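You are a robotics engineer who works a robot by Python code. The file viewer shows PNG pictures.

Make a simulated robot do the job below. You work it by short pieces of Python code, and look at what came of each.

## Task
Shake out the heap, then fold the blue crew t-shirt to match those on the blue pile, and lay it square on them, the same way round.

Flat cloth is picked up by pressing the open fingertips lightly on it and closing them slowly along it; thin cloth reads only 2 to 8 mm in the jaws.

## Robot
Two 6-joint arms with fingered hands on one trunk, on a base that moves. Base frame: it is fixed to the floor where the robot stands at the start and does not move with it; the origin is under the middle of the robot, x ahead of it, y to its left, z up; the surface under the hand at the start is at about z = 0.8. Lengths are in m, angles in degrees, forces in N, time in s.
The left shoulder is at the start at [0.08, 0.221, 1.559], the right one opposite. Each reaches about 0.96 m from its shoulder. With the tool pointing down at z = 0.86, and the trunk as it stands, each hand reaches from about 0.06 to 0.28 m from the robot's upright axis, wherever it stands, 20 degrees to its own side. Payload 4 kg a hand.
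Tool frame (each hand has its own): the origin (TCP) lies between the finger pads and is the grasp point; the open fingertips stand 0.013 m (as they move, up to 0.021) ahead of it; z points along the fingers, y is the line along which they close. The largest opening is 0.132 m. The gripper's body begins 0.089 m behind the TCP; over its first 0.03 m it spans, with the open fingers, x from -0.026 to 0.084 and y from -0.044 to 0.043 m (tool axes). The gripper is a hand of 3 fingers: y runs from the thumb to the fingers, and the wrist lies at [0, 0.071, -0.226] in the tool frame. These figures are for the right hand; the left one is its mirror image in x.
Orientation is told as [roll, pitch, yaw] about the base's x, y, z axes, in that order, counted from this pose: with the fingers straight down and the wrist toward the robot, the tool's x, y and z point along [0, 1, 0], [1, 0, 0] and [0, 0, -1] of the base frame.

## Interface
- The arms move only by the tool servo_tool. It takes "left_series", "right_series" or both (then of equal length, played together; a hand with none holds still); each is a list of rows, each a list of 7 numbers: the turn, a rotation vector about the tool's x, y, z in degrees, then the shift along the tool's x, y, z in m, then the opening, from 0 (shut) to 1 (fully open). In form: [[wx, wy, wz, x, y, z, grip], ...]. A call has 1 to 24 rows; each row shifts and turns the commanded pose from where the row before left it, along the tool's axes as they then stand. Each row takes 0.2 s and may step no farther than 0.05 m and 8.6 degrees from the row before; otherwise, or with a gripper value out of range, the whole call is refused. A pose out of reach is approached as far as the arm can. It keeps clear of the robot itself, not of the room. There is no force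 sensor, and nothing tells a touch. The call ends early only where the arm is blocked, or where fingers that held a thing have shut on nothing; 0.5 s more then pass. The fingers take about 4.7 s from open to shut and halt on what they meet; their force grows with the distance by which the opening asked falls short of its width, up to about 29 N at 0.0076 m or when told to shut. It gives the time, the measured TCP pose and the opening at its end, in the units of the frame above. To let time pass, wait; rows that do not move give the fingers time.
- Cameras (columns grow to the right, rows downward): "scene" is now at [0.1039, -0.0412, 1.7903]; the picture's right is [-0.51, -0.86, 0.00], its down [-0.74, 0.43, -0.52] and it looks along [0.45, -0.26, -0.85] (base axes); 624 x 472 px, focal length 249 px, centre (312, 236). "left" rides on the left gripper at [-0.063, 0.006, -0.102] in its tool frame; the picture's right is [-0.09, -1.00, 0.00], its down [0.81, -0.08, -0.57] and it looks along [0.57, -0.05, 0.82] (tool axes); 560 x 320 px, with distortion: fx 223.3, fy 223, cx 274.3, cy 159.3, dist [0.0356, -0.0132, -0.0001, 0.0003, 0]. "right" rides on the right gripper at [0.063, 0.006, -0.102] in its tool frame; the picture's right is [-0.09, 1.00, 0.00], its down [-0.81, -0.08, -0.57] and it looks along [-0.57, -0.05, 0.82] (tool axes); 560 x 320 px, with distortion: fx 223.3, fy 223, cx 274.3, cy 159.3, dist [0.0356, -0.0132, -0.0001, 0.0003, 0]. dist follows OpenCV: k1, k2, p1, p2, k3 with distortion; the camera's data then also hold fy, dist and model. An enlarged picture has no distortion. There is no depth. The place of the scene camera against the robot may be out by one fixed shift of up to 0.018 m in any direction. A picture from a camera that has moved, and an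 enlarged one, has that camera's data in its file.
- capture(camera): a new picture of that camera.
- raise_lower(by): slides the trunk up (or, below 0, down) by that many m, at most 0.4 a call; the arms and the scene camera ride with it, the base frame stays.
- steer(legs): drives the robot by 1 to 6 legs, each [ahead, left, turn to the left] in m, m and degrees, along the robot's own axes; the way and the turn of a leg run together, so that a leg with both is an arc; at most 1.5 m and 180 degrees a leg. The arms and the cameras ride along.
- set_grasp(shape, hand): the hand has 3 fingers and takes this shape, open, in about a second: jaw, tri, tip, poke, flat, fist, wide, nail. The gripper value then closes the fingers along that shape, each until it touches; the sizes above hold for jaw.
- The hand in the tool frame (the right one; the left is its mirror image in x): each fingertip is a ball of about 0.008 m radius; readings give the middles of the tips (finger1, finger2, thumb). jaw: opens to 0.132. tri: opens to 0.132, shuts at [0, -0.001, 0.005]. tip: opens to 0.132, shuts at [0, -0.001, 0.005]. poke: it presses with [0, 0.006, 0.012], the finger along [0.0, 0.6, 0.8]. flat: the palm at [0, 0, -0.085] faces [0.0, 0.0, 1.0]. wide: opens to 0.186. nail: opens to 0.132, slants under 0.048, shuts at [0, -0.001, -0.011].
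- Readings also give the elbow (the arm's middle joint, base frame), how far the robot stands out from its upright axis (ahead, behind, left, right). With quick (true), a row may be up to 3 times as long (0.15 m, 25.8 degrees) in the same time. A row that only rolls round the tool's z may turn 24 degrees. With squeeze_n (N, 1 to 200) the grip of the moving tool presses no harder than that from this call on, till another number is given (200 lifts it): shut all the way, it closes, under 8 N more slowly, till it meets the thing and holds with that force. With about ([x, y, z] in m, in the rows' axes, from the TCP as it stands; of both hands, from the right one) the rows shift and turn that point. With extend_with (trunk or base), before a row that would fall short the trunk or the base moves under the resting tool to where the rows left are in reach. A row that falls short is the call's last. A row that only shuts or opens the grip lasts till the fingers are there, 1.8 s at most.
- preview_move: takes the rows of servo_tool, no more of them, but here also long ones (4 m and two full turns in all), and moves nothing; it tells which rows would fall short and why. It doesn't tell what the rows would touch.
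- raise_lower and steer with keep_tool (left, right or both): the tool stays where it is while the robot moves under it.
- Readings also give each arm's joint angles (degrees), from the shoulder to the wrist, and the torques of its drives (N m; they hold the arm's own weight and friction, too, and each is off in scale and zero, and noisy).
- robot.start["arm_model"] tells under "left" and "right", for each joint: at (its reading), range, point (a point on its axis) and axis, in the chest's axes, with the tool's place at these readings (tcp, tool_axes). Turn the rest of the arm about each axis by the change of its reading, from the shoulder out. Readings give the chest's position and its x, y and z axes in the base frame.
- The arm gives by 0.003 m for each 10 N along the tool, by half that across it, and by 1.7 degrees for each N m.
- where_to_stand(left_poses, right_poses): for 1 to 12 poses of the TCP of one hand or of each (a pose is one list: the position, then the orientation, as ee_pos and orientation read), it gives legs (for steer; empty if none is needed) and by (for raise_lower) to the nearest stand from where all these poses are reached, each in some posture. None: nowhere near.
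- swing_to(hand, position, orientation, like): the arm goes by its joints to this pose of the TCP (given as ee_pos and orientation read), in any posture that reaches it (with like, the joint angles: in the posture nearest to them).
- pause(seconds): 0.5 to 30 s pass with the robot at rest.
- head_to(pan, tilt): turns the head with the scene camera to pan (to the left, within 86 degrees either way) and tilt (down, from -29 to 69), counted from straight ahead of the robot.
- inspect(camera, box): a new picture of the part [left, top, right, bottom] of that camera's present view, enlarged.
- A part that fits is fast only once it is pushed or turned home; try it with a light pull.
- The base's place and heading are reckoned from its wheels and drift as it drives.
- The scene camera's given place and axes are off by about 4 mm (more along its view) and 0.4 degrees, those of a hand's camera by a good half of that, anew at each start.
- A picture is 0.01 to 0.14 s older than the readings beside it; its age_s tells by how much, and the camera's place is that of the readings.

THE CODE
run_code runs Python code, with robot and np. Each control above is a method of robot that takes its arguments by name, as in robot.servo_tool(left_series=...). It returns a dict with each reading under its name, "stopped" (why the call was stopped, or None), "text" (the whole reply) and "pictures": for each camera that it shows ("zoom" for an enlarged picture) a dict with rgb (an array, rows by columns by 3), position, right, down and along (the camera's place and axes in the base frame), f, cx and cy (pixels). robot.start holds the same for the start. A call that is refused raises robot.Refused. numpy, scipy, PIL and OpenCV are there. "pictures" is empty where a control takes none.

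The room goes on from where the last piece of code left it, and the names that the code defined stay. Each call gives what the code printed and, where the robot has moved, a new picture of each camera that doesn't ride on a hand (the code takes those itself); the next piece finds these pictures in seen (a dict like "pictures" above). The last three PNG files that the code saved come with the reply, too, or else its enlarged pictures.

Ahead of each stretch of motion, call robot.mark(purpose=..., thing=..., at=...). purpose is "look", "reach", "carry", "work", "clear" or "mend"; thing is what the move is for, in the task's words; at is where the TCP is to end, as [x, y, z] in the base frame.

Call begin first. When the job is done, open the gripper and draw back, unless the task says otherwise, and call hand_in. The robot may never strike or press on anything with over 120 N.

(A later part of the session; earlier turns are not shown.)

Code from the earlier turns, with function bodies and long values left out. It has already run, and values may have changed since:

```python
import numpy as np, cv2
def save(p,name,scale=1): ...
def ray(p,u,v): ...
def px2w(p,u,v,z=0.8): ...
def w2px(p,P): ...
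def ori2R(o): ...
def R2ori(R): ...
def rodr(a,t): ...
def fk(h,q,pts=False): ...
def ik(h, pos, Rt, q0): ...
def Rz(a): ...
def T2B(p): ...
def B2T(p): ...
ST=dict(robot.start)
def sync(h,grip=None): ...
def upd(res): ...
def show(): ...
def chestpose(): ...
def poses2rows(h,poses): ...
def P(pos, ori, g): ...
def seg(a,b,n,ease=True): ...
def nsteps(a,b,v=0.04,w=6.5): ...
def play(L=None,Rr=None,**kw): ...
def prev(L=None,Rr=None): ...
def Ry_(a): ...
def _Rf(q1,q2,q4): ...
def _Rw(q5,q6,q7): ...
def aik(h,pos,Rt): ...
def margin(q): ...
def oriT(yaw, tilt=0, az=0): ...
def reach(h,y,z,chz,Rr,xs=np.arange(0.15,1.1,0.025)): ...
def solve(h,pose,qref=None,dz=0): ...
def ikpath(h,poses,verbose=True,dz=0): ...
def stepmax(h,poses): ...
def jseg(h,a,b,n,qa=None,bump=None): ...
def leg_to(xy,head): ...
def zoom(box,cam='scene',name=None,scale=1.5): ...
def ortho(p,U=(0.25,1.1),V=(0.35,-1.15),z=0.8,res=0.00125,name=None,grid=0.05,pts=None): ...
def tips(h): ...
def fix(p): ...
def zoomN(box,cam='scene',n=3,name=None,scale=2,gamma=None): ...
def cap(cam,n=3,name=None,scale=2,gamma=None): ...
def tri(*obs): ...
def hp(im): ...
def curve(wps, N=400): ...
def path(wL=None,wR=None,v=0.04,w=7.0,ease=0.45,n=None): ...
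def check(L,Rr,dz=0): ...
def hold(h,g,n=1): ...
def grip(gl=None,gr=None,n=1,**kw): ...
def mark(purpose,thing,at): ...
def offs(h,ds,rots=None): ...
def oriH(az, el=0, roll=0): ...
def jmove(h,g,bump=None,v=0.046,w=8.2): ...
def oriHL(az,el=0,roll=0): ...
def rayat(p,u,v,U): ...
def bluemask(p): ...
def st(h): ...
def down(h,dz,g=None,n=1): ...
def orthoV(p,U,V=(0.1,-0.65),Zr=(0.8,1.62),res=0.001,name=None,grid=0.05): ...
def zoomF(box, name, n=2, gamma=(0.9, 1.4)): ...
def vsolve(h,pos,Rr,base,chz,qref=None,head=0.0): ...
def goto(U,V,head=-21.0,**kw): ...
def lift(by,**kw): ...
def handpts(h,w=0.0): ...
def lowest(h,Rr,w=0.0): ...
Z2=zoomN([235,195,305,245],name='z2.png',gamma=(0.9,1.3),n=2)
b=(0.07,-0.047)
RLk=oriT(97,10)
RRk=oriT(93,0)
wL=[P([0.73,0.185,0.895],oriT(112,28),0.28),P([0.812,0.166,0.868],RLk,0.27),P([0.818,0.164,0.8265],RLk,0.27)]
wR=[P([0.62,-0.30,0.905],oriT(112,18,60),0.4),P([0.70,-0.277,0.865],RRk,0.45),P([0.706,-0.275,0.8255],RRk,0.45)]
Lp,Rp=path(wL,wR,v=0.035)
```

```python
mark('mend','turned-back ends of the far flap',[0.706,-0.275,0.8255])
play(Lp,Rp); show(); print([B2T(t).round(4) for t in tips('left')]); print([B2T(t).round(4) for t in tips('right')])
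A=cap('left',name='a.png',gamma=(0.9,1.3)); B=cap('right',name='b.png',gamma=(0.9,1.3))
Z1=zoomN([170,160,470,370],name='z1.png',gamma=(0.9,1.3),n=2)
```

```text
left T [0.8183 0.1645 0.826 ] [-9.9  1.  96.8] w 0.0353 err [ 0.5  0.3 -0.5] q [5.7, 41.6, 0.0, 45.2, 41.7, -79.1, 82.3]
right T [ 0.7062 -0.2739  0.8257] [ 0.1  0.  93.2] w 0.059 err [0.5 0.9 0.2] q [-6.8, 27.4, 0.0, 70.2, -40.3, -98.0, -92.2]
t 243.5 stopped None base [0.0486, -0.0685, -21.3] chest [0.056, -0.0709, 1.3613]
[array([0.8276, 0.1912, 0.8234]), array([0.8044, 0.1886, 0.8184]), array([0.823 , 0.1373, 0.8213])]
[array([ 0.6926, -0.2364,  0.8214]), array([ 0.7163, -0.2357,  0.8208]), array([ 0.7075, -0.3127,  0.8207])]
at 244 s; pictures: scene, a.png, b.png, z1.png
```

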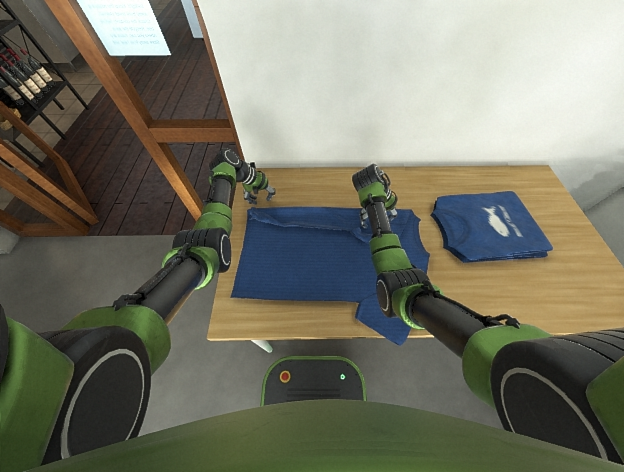

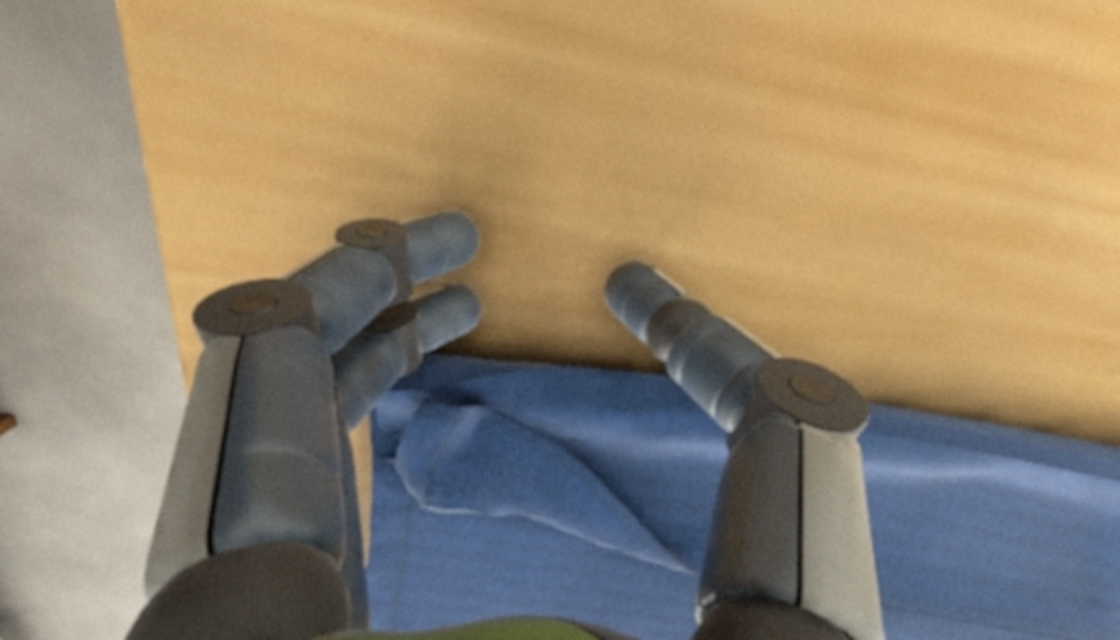

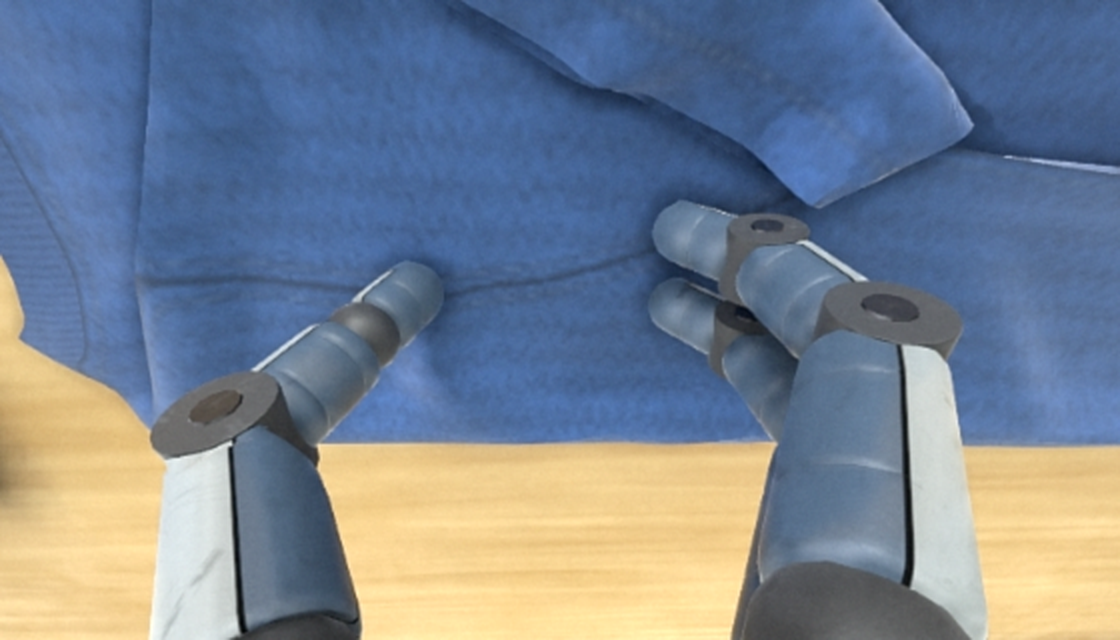

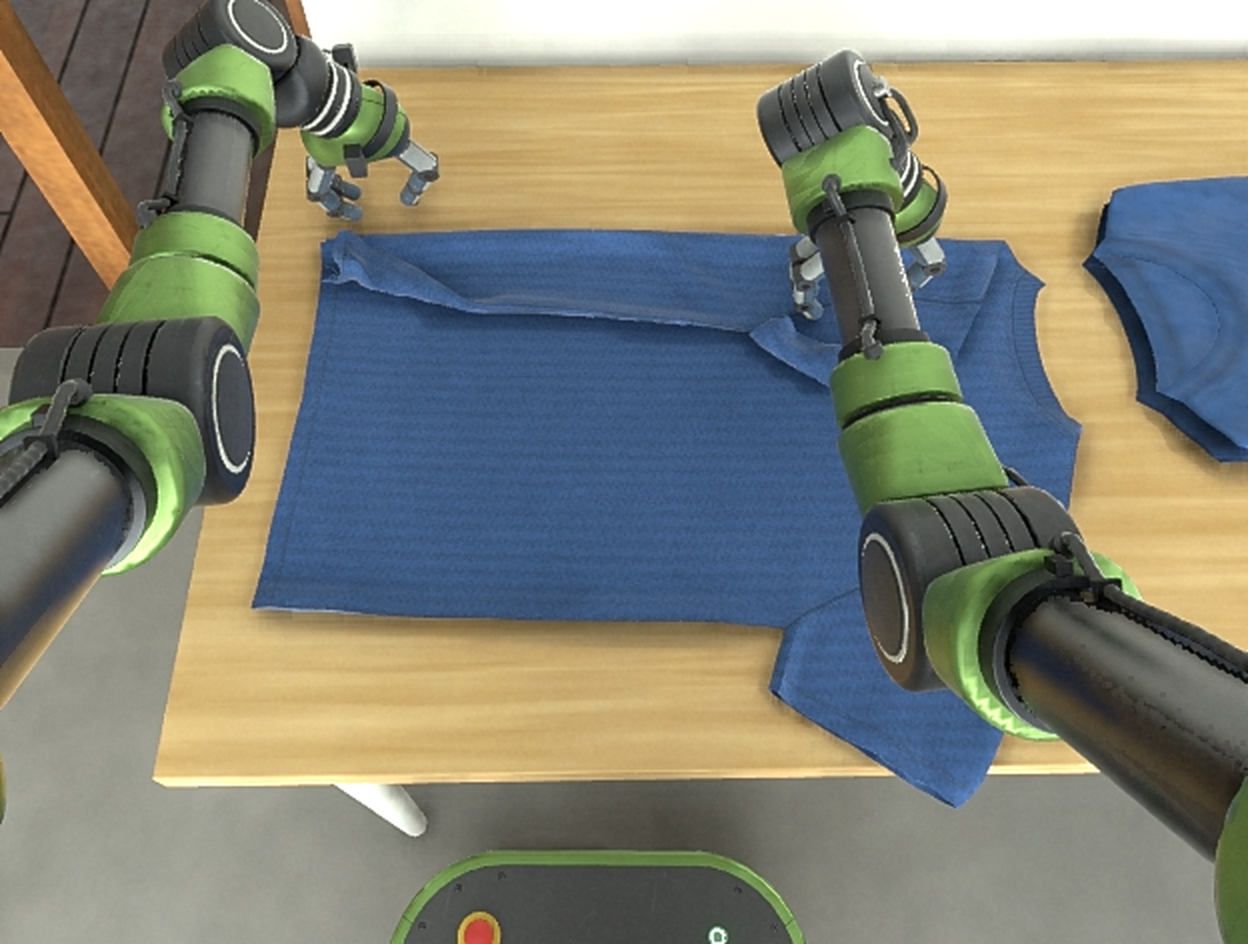

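```python
Z4=zoomN([170,130,370,300],cam='left',name='z4.png',gamma=(0.9,1.3),n=2)
print(tri((Z2,305/2,238/2),(A,422/2,402/2)))
print(tri((Z2,375/2,252/2),(A,480/2,405/2)))
print(tri((Z2,540/2,345/2),(A,570/2,450/2)))
print(tri((Z2,860/2,535/2),(A,692/2,572/2)))
print(tri((Z2,241/2,272/2),(A,383/2,392/2)))
for u,v in ((450,355),(600,368),(900,405)):
    print([B2T(px2w(A,u/2,v/2,z)).round(3) for z in (0.802,0.81)])
```

```text
(array([0.7782, 0.1949, 0.8274]), [0.0009, 0.0009])
(array([0.7773, 0.1792, 0.8239]), [0.0018, 0.0018])
(array([0.7581, 0.1441, 0.8153]), [0.0002, 0.0002])
(array([0.7052, 0.0751, 0.8149]), [0.0045, 0.0045])
(array([0.7741, 0.2089, 0.8203]), [0.0018, 0.0018])
[array([0.78 , 0.19 , 0.802]), array([0.785, 0.19 , 0.81 ])]
[array([0.785, 0.138, 0.802]), array([0.789, 0.141, 0.81 ])]
[array([0.791, 0.024, 0.802]), array([0.795, 0.034, 0.81 ])]
at 244 s; pictures: z4.png
```

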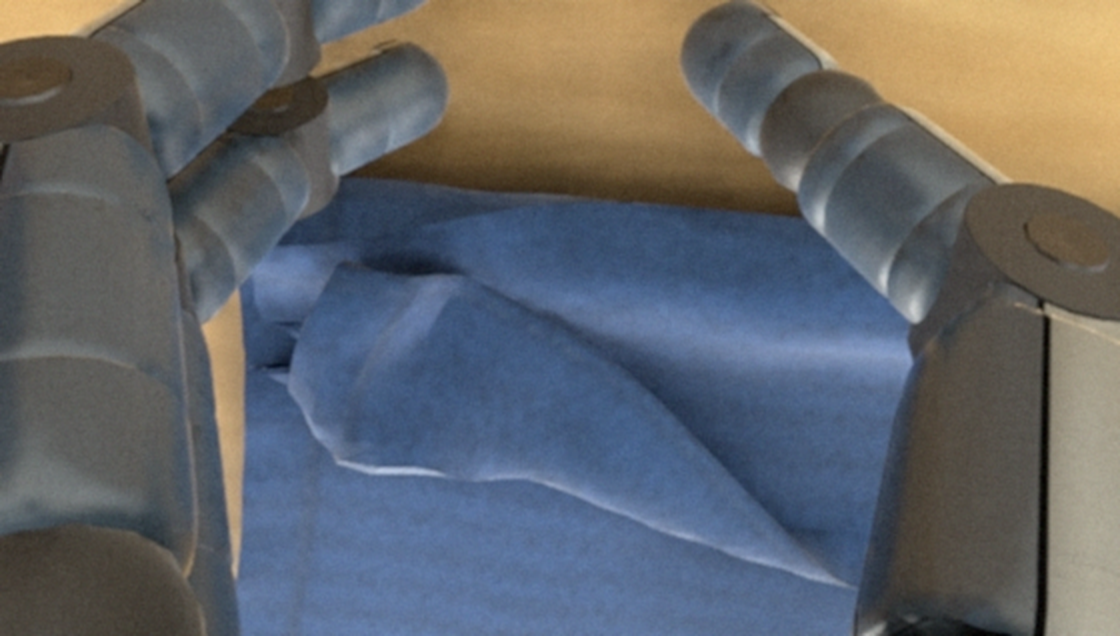

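```python
wL=[P([0.806,0.165,0.833],RLk,0.27),P([0.775,0.166,0.833],RLk,0.27),P([0.735,0.171,0.829],RLk,0.27)]
wR=[P([0.69,-0.2715,0.826],RRk,0.45),P([0.655,-0.264,0.826],RRk,0.45),P([0.615,-0.255,0.8255],RRk,0.45)]
Lp,Rp=path(wL,wR,v=0.016); check(Lp,Rp)
mark('mend','turned-back ends of the far flap',[0.535,-0.238,0.8255])
play(Lp,Rp); show()
A=cap('left',name='a.png',gamma=(0.9,1.3)); B=cap('right',name='b.png',gamma=(0.9,1.3))
Z1=zoomN([170,160,470,370],name='z1.png',gamma=(0.9,1.3),n=2)
```

```text
left margins [36, 34, 32, 31, 29, 28, 27, 27] maxjump 4.8 end q [  7.  25.   0.  73.  41. -88.  89.]
  n 8 step (np.float64(0.0), np.float64(0.014))
right margins [17, 16, 15, 14, 12, 11, 11, 10] maxjump 3.5 end q [ -10.   14.    0.   90.  -42. -105.  -94.]
  n 8 step (np.float64(0.0), np.float64(0.014))
left T [0.7351 0.1712 0.8285] [-9.9  1.1 96.8] w 0.0353 err [ 0.1  0.2 -0.5] q [7.3, 24.8, 0.0, 74.0, 41.1, -89.1, 89.0]
right T [ 0.6156 -0.2545  0.8259] [ 0.1 -0.1 93.2] w 0.059 err [0.7 0.3 0.4] q [-10.5, 13.3, 0.0, 91.0, -41.4, -105.4, -94.0]
t 245.8 stopped None base [0.0486, -0.0685, -21.3] chest [0.0552, -0.0707, 1.3613]
at 246 s; pictures: scene, a.png, b.png, z1.png
```

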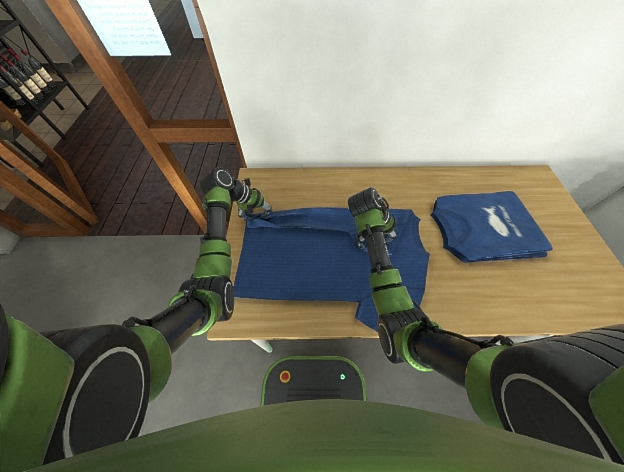

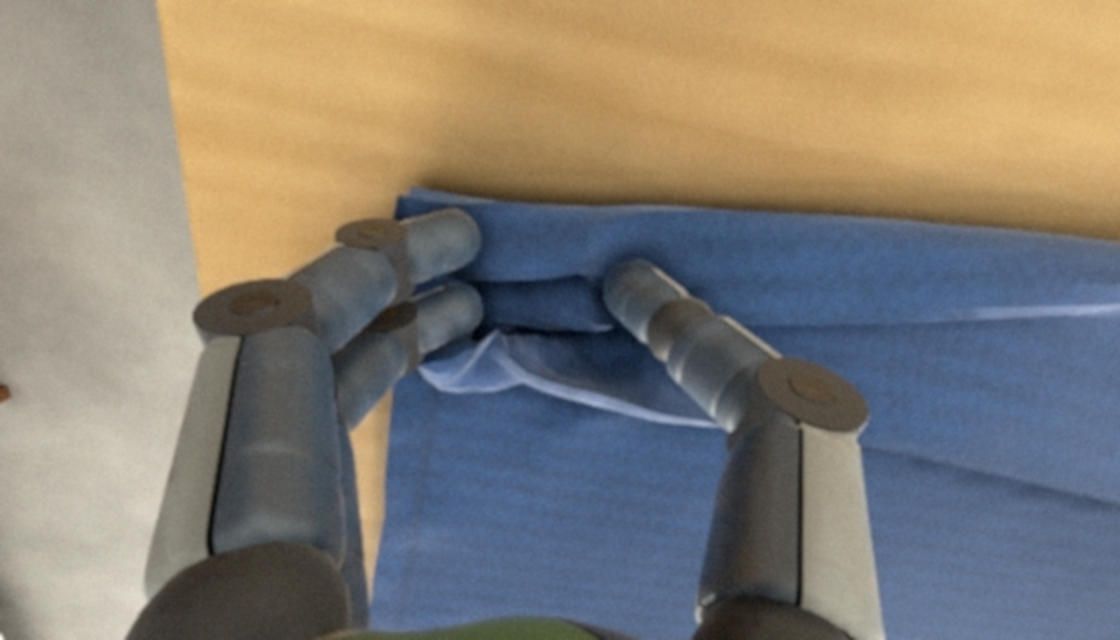

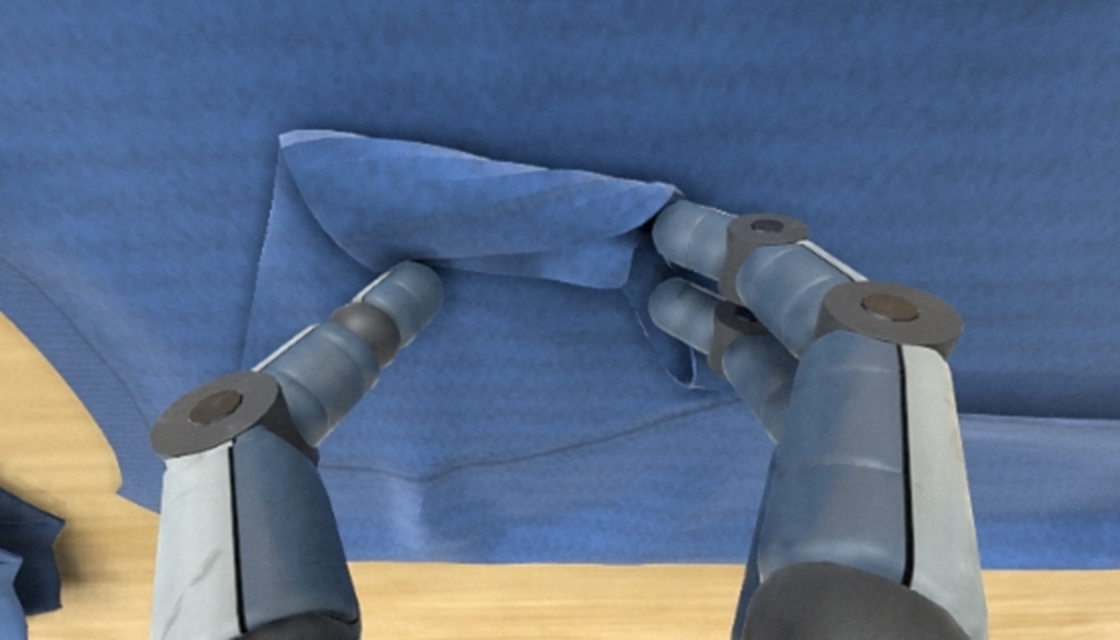

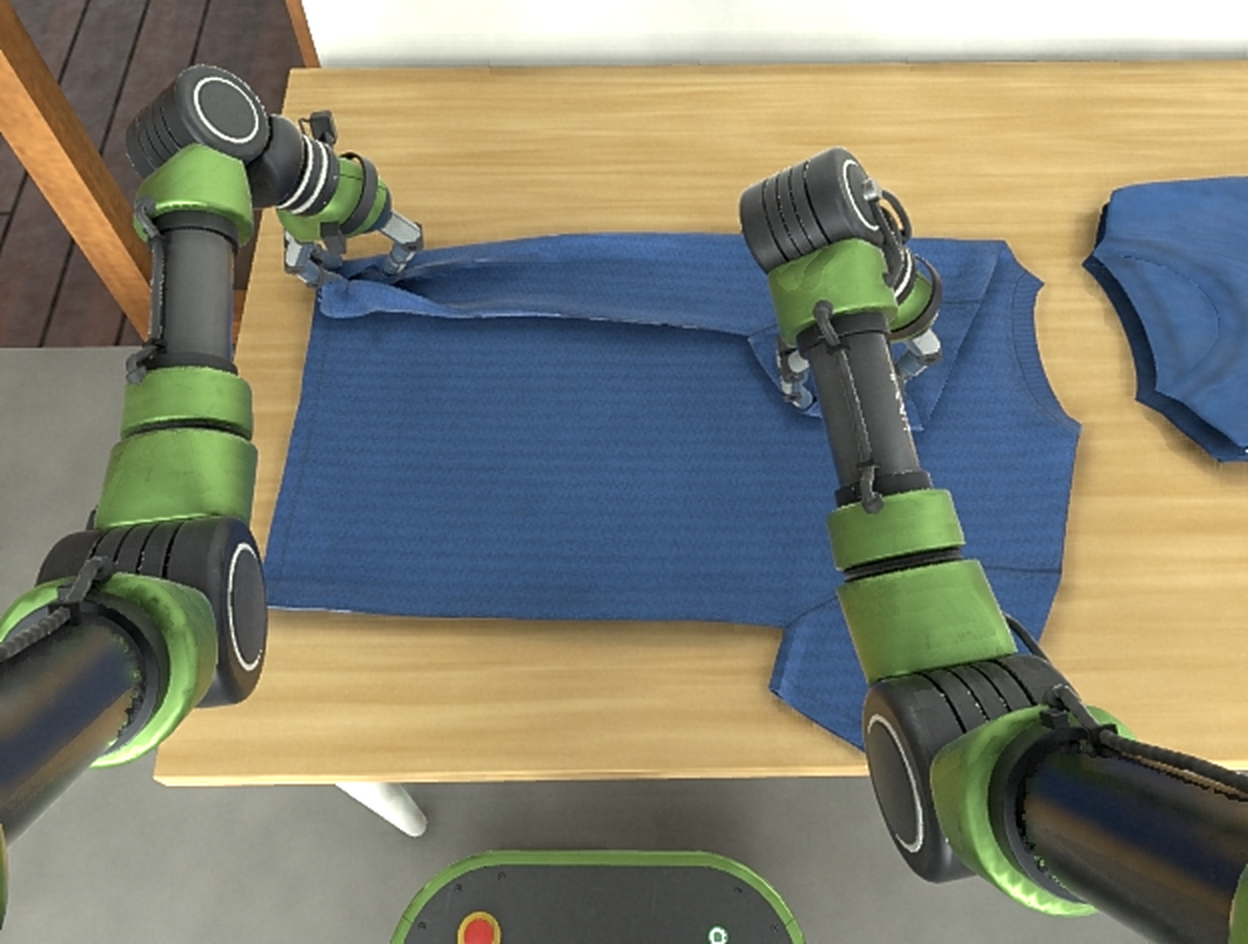

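```python
Z2=zoomN([225,190,315,255],name='z2.png',gamma=(0.9,1.3),n=2)
Z4=zoomN([170,80,400,240],cam='left',name='z4.png',gamma=(0.9,1.3),n=2)
Z5=zoomN([120,50,380,210],cam='right',name='z5.png',gamma=(0.9,1.3),n=2)
```

```text
at 246 s; pictures: z2.png, z4.png, z5.png
```

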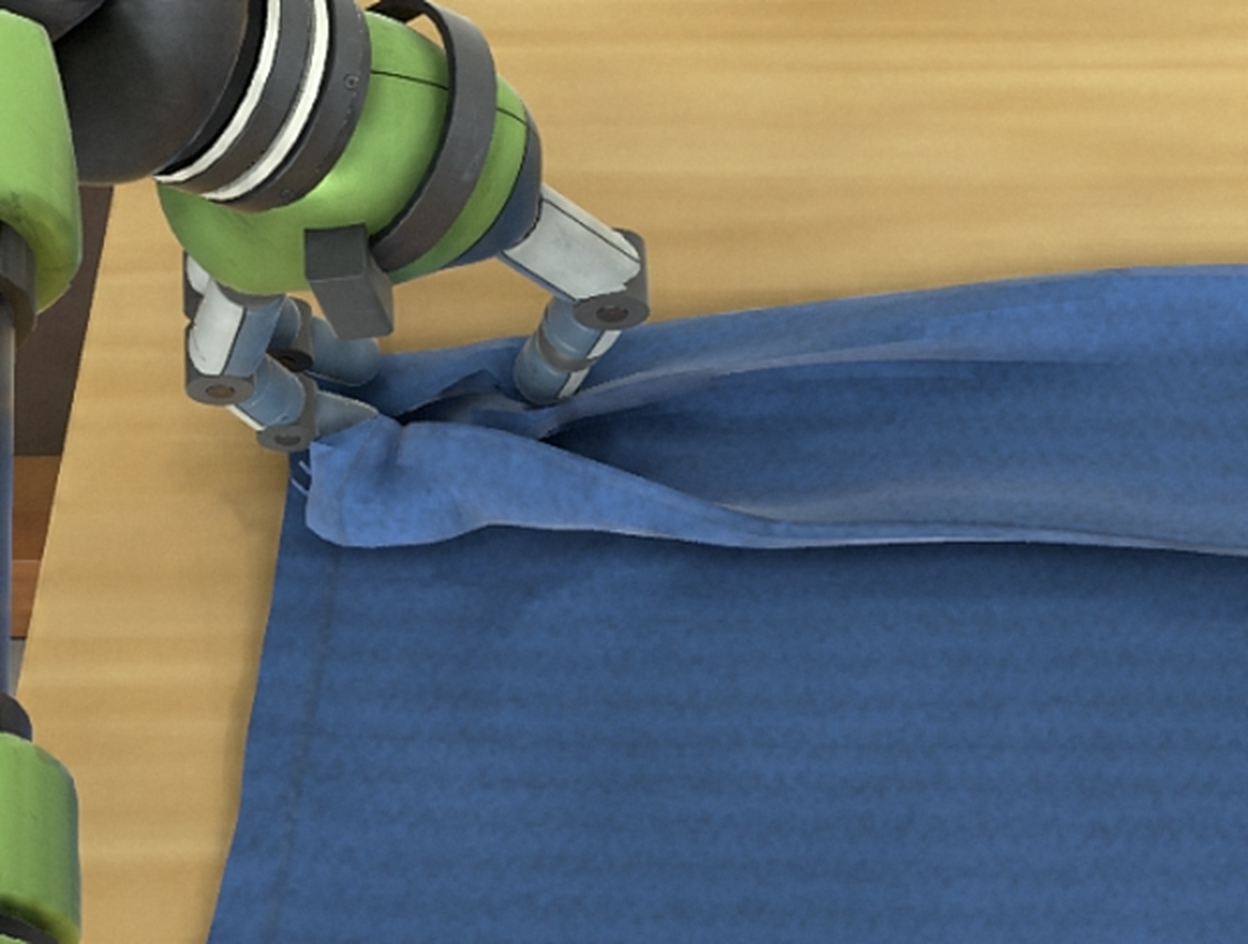

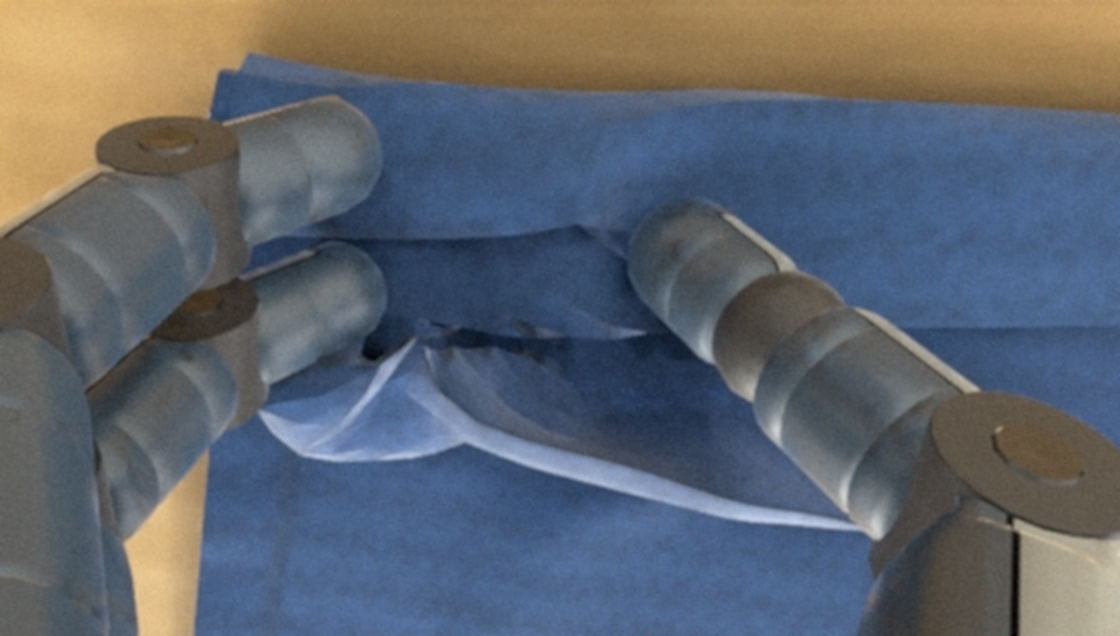

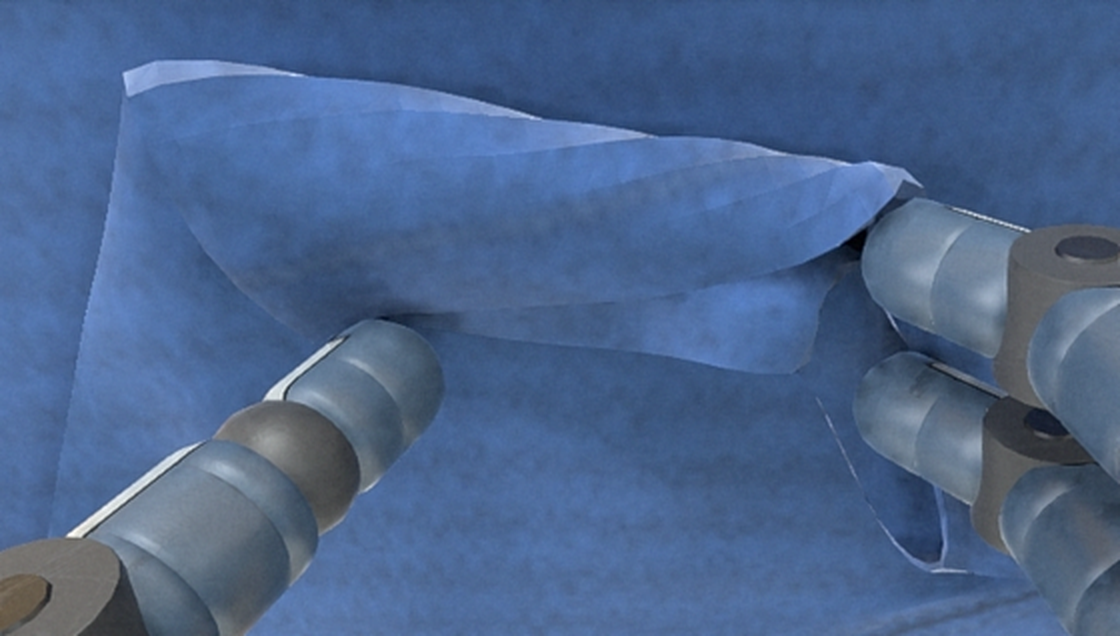

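```python
print('tip',tri((Z2,312/2,443/2),(Z4,262/2,412/2)))
print('kink',tri((Z2,402/2,425/2),(Z4,415/2,340/2)))
print('seam',tri((Z2,380/2,417/2),(Z4,375/2,358/2)))
print('notch',tri((Z2,487/2,525/2),(Z4,467/2,442/2)))
print('ridge',tri((Z2,490/2,372/2),(Z4,580/2,225/2)))
print('ridge2',tri((Z2,540/2,437/2),(Z4,640/2,335/2)))
print([B2T(t).round(4) for t in tips('left')])
Z3=zoomN([340,210,410,265],name='z3.png',gamma=(0.9,1.3),n=2)
ortho(Z1,(0.25,1.0),(0.35,-0.6),0.812,0.0009,name='o.png')
for u,v in ((125,80),(330,335),(800,372),(860,162),(935,570),(55,540)):
    print(u,v,B2T(px2w(Z5,u/2,v/2,0.816)).round(3))
```

```text
tip (array([0.7092, 0.2023, 0.8342]), [0.0004, 0.0004])
kink (array([0.7204, 0.1823, 0.8266]), [0.0009, 0.0009])
seam (array([0.7194, 0.1872, 0.8319]), [0.001, 0.001])
notch (array([0.6967, 0.165 , 0.8112]), [0.0066, 0.0066])
ridge (array([0.7408, 0.162 , 0.8226]), [0.0018, 0.0018])
ridge2 (array([0.723 , 0.1474, 0.8163]), [0.0018, 0.0018])
[array([0.7443, 0.1979, 0.8259]), array([0.7212, 0.1953, 0.8208]), array([0.7397, 0.144 , 0.8239])]
125 80 [ 0.577 -0.317  0.816]
330 335 [ 0.613 -0.301  0.816]
800 372 [ 0.621 -0.234  0.816]
860 162 [ 0.591 -0.228  0.816]
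935 570 [ 0.662 -0.208  0.816]
55 540 [ 0.649 -0.356  0.816]
at 246 s; pictures: z3.png, o.png
```

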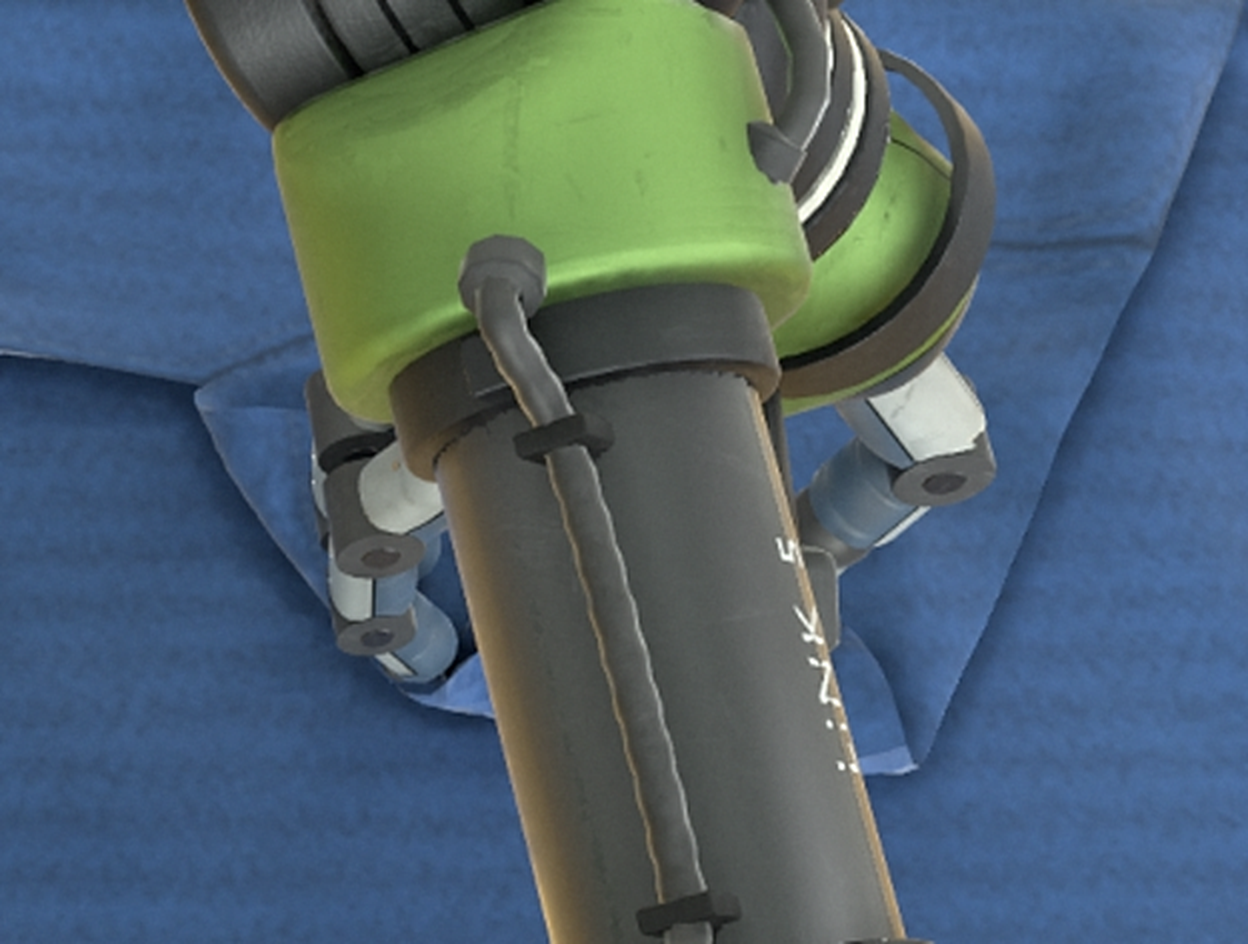

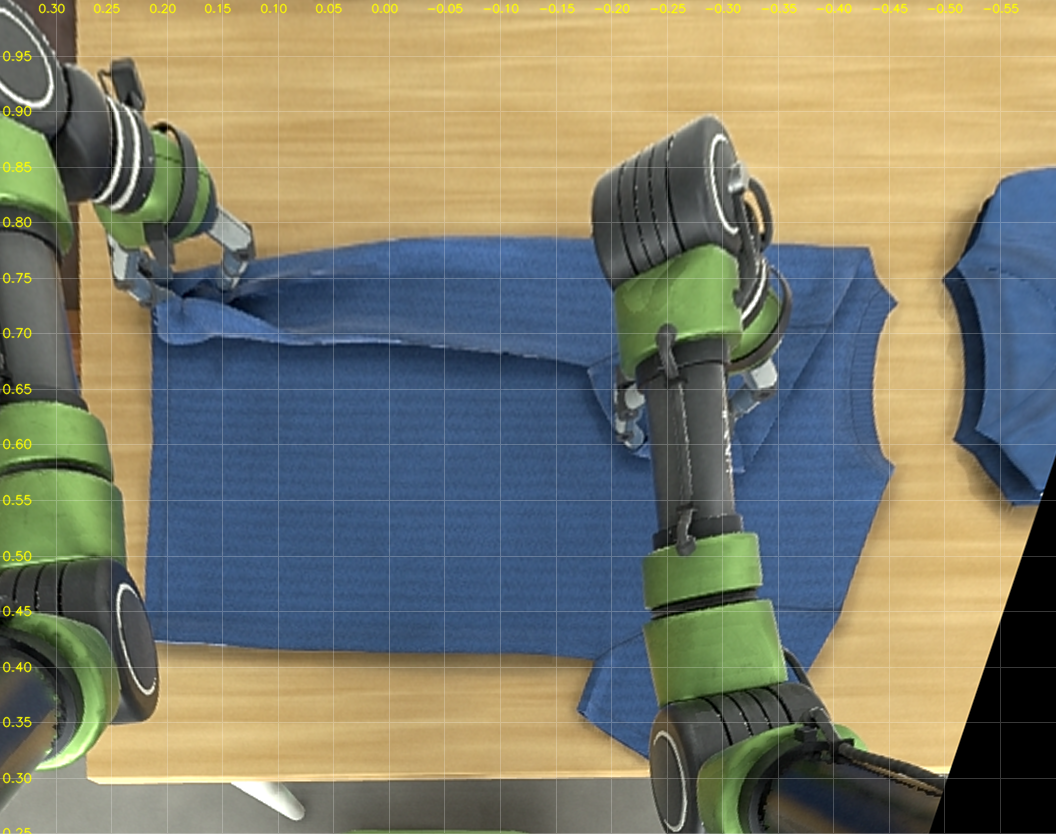

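```python
RL0=oriT(95,5)
wL=[P([0.740,0.180,0.836],RLk,0.27),P([0.735,0.196,0.841],RLk,0.27),P([0.722,0.198,0.841],RL0,0.27)]
wR=[P([0.58,-0.245,0.8255],RRk,0.52),P([0.54,-0.232,0.826],RRk,0.6),P([0.505,-0.235,0.865],oriT(95,12,20),0.5)]
Lp,Rp=path(wL,wR,v=0.018); check(Lp,Rp)
mark('mend','turned-back ends of the far flap',[0.505,-0.235,0.865])
play(Lp,Rp); show()
Z2=zoomN([225,190,315,255],name='z2.png',gamma=(0.9,1.3),n=2)
Z4=zoomN([170,80,400,240],cam='left',name='z4.png',gamma=(0.9,1.3),n=2)
B=cap('right',name='b.png',gamma=(0.9,1.3))
```

```text
left margins [27, 26, 26, 25, 24, 22, 21, 19, 19] maxjump 1.7 end q [ 10.  28.   0.  71.  41. -96.  89.]
  n 9 step (np.float64(1.8), np.float64(0.008))
right margins [10, 9, 7, 6, 5, 6, 8, 8, 9] maxjump 6.4 end q [ -16.   -8.    0.  122.  -40. -106.  -89.]
  n 9 step (np.float64(4.1), np.float64(0.018))
left T [0.7224 0.1983 0.8408] [-4.7  0.2 95. ] w 0.0373 err [ 0.5  0.1 -0.2] q [9.9, 27.5, 0.0, 72.4, 40.8, -96.9, 89.6]
right T [ 0.505  -0.2346  0.8652] [-11.7  -3.4  95.4] w 0.0653 err [0.2 0.4 0.2] q [-16.1, -8.2, 0.0, 122.5, -39.9, -106.4, -89.3]
t 248.6 stopped None base [0.0486, -0.0685, -21.3] chest [0.0544, -0.0703, 1.3613]
at 249 s; pictures: scene, z2.png, z4.png, b.png
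```

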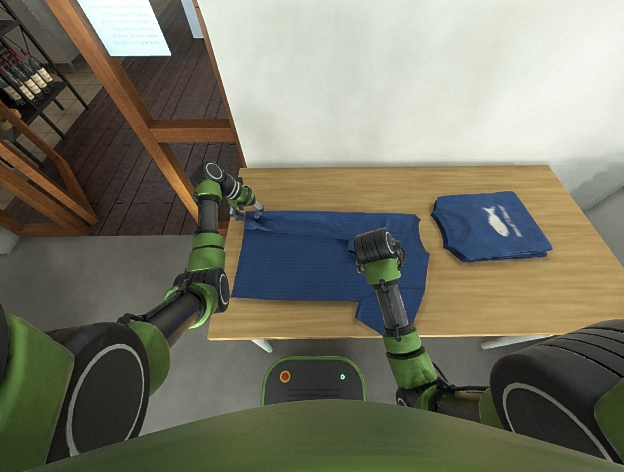

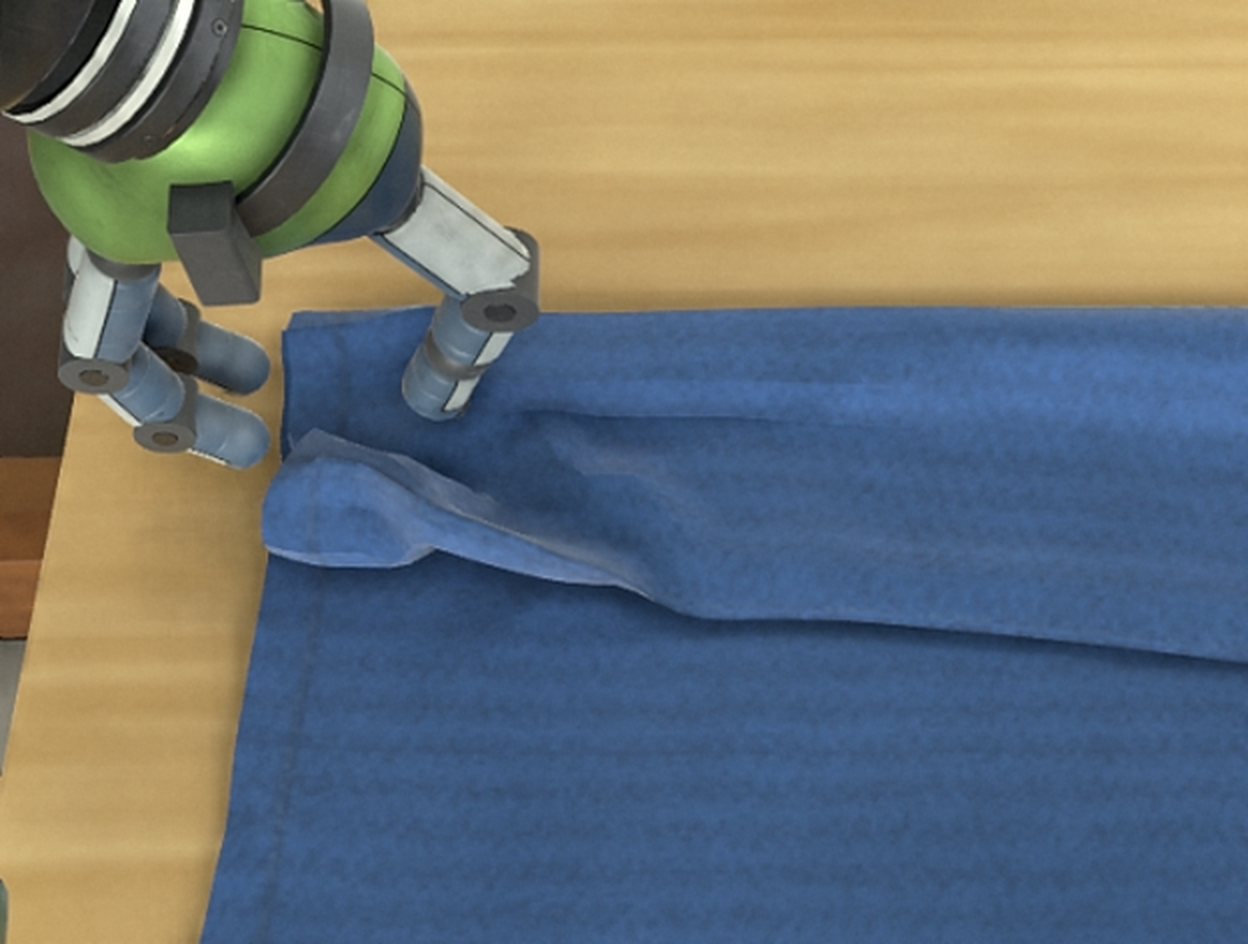

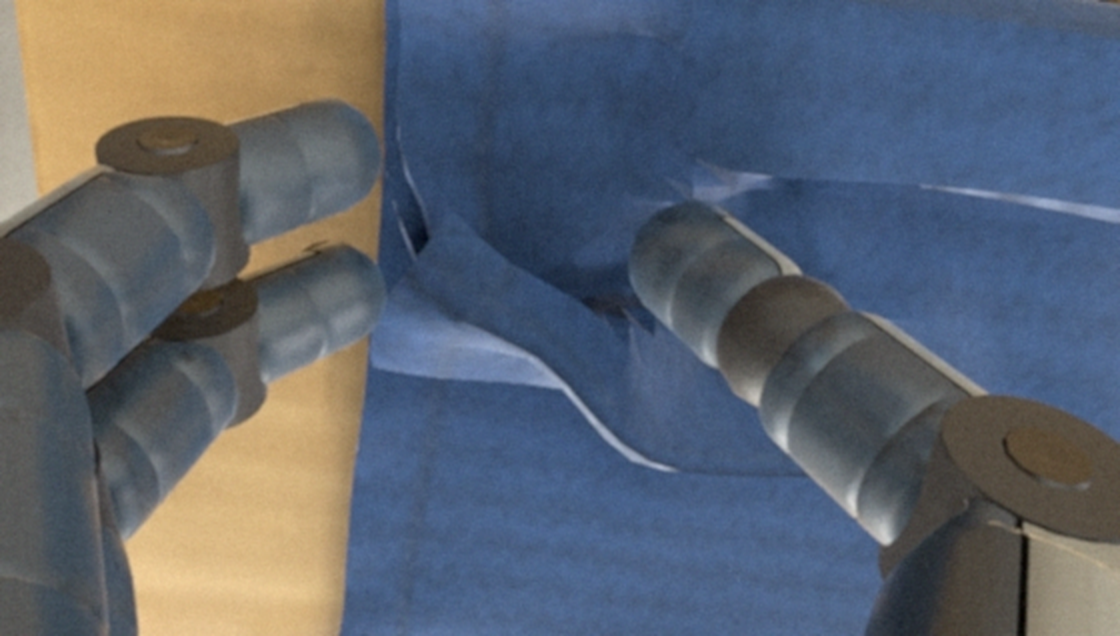

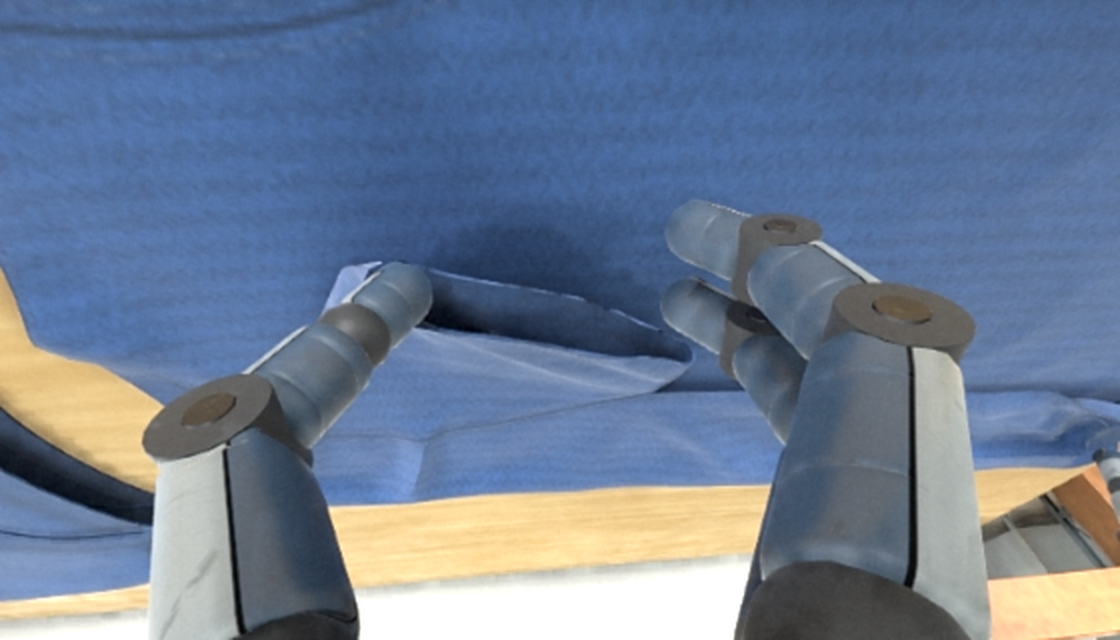

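```python
Z1=zoomN([170,160,470,370],name='z1.png',gamma=(0.9,1.3),n=2); ortho(Z1,(0.25,1.0),(0.35,-0.6),0.812,0.0009,name='o.png')
Z5=zoomN([120,90,380,250],cam='right',name='z5.png',gamma=(0.9,1.3),n=2)
print([B2T(t).round(4) for t in tips('right')])
```

```text
[array([ 0.4902, -0.1946,  0.8606]), array([ 0.5135, -0.1919,  0.8656]), array([ 0.5098, -0.276 ,  0.8586])]
at 249 s; pictures: z1.png, o.png, z5.png
```

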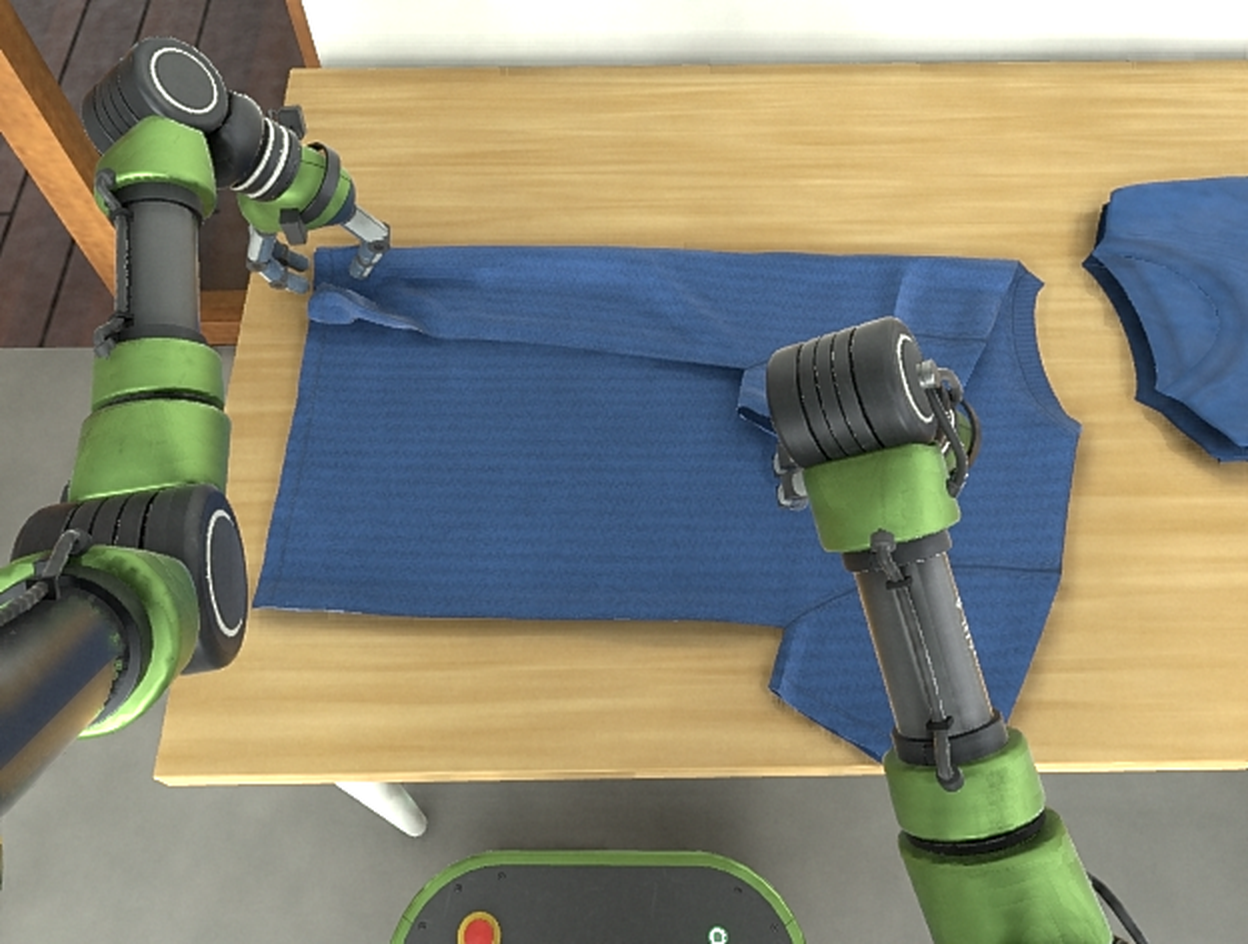

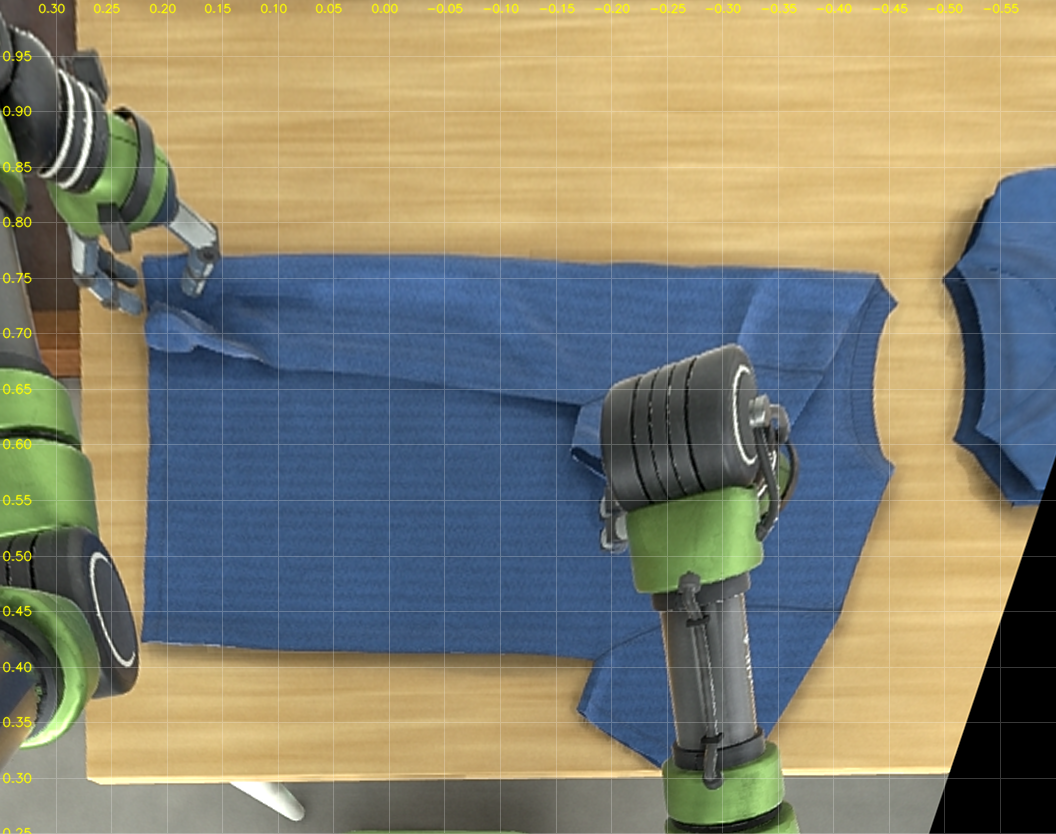

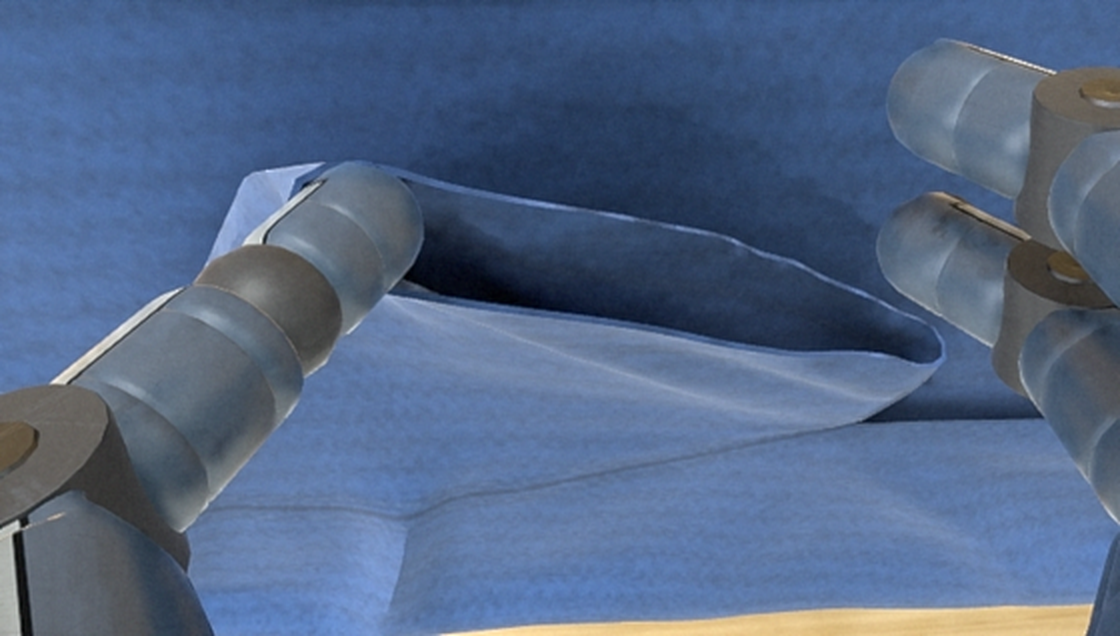

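```python
Z3=zoomN([335,215,405,270],name='z3.png',gamma=(0.9,1.3),n=2)
uc=tri((Z1,738/2,410/2),(Z5,943/2,358/2)); print('under',uc)
ap=tri((Z1,743/2,369/2),(Z5,863/2,421/2)); print('armpit',ap)
for z in (0.81,0.82,0.83,0.84,0.85,0.86):
    t=B2T(px2w(Z5,250/2,175/2,z)); t2=B2T(px2w(Z5,340/2,162/2,z)); print(z,t.round(3),np.linalg.norm(t-uc[0]).round(3),t2.round(3),np.linalg.norm(t2-uc[0]).round(3))
print('tip',tri((Z2,317/2,429/2),(Z4,455/2,215/2)))
print('hemmid',tri((Z2,287/2,462/2),(Z4,415/2,272/2)))
print('notch',tri((Z2,435/2,550/2),(Z4,562/2,388/2)))
print('base',tri((Z2,267/2,548/2),(Z4,372/2,368/2)))
```

```text
under (array([ 0.5882, -0.1626,  0.8266]), [0.0016, 0.0016])
armpit (array([ 0.635 , -0.1713,  0.8132]), [0.0001, 0.0001])
0.81 [ 0.538 -0.311  0.81 ] 0.157 [ 0.536 -0.293  0.81 ] 0.141
0.82 [ 0.53  -0.306  0.82 ] 0.155 [ 0.528 -0.289  0.82 ] 0.14
0.83 [ 0.522 -0.301  0.83 ] 0.154 [ 0.52  -0.286  0.83 ] 0.141
0.84 [ 0.514 -0.296  0.84 ] 0.153 [ 0.512 -0.282  0.84 ] 0.142
0.85 [ 0.506 -0.291  0.85 ] 0.155 [ 0.505 -0.278  0.85 ] 0.145
0.86 [ 0.498 -0.287  0.86 ] 0.157 [ 0.497 -0.275  0.86 ] 0.149
tip (array([0.7211, 0.2065, 0.8236]), [0.001, 0.001])
hemmid (array([0.7102, 0.2122, 0.8238]), [0.0, 0.0])
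notch (array([0.687 , 0.1774, 0.8126]), [0.0061, 0.0061])
base (array([0.6866, 0.2167, 0.8169]), [0.0009, 0.0009])
at 249 s; pictures: z3.png
```

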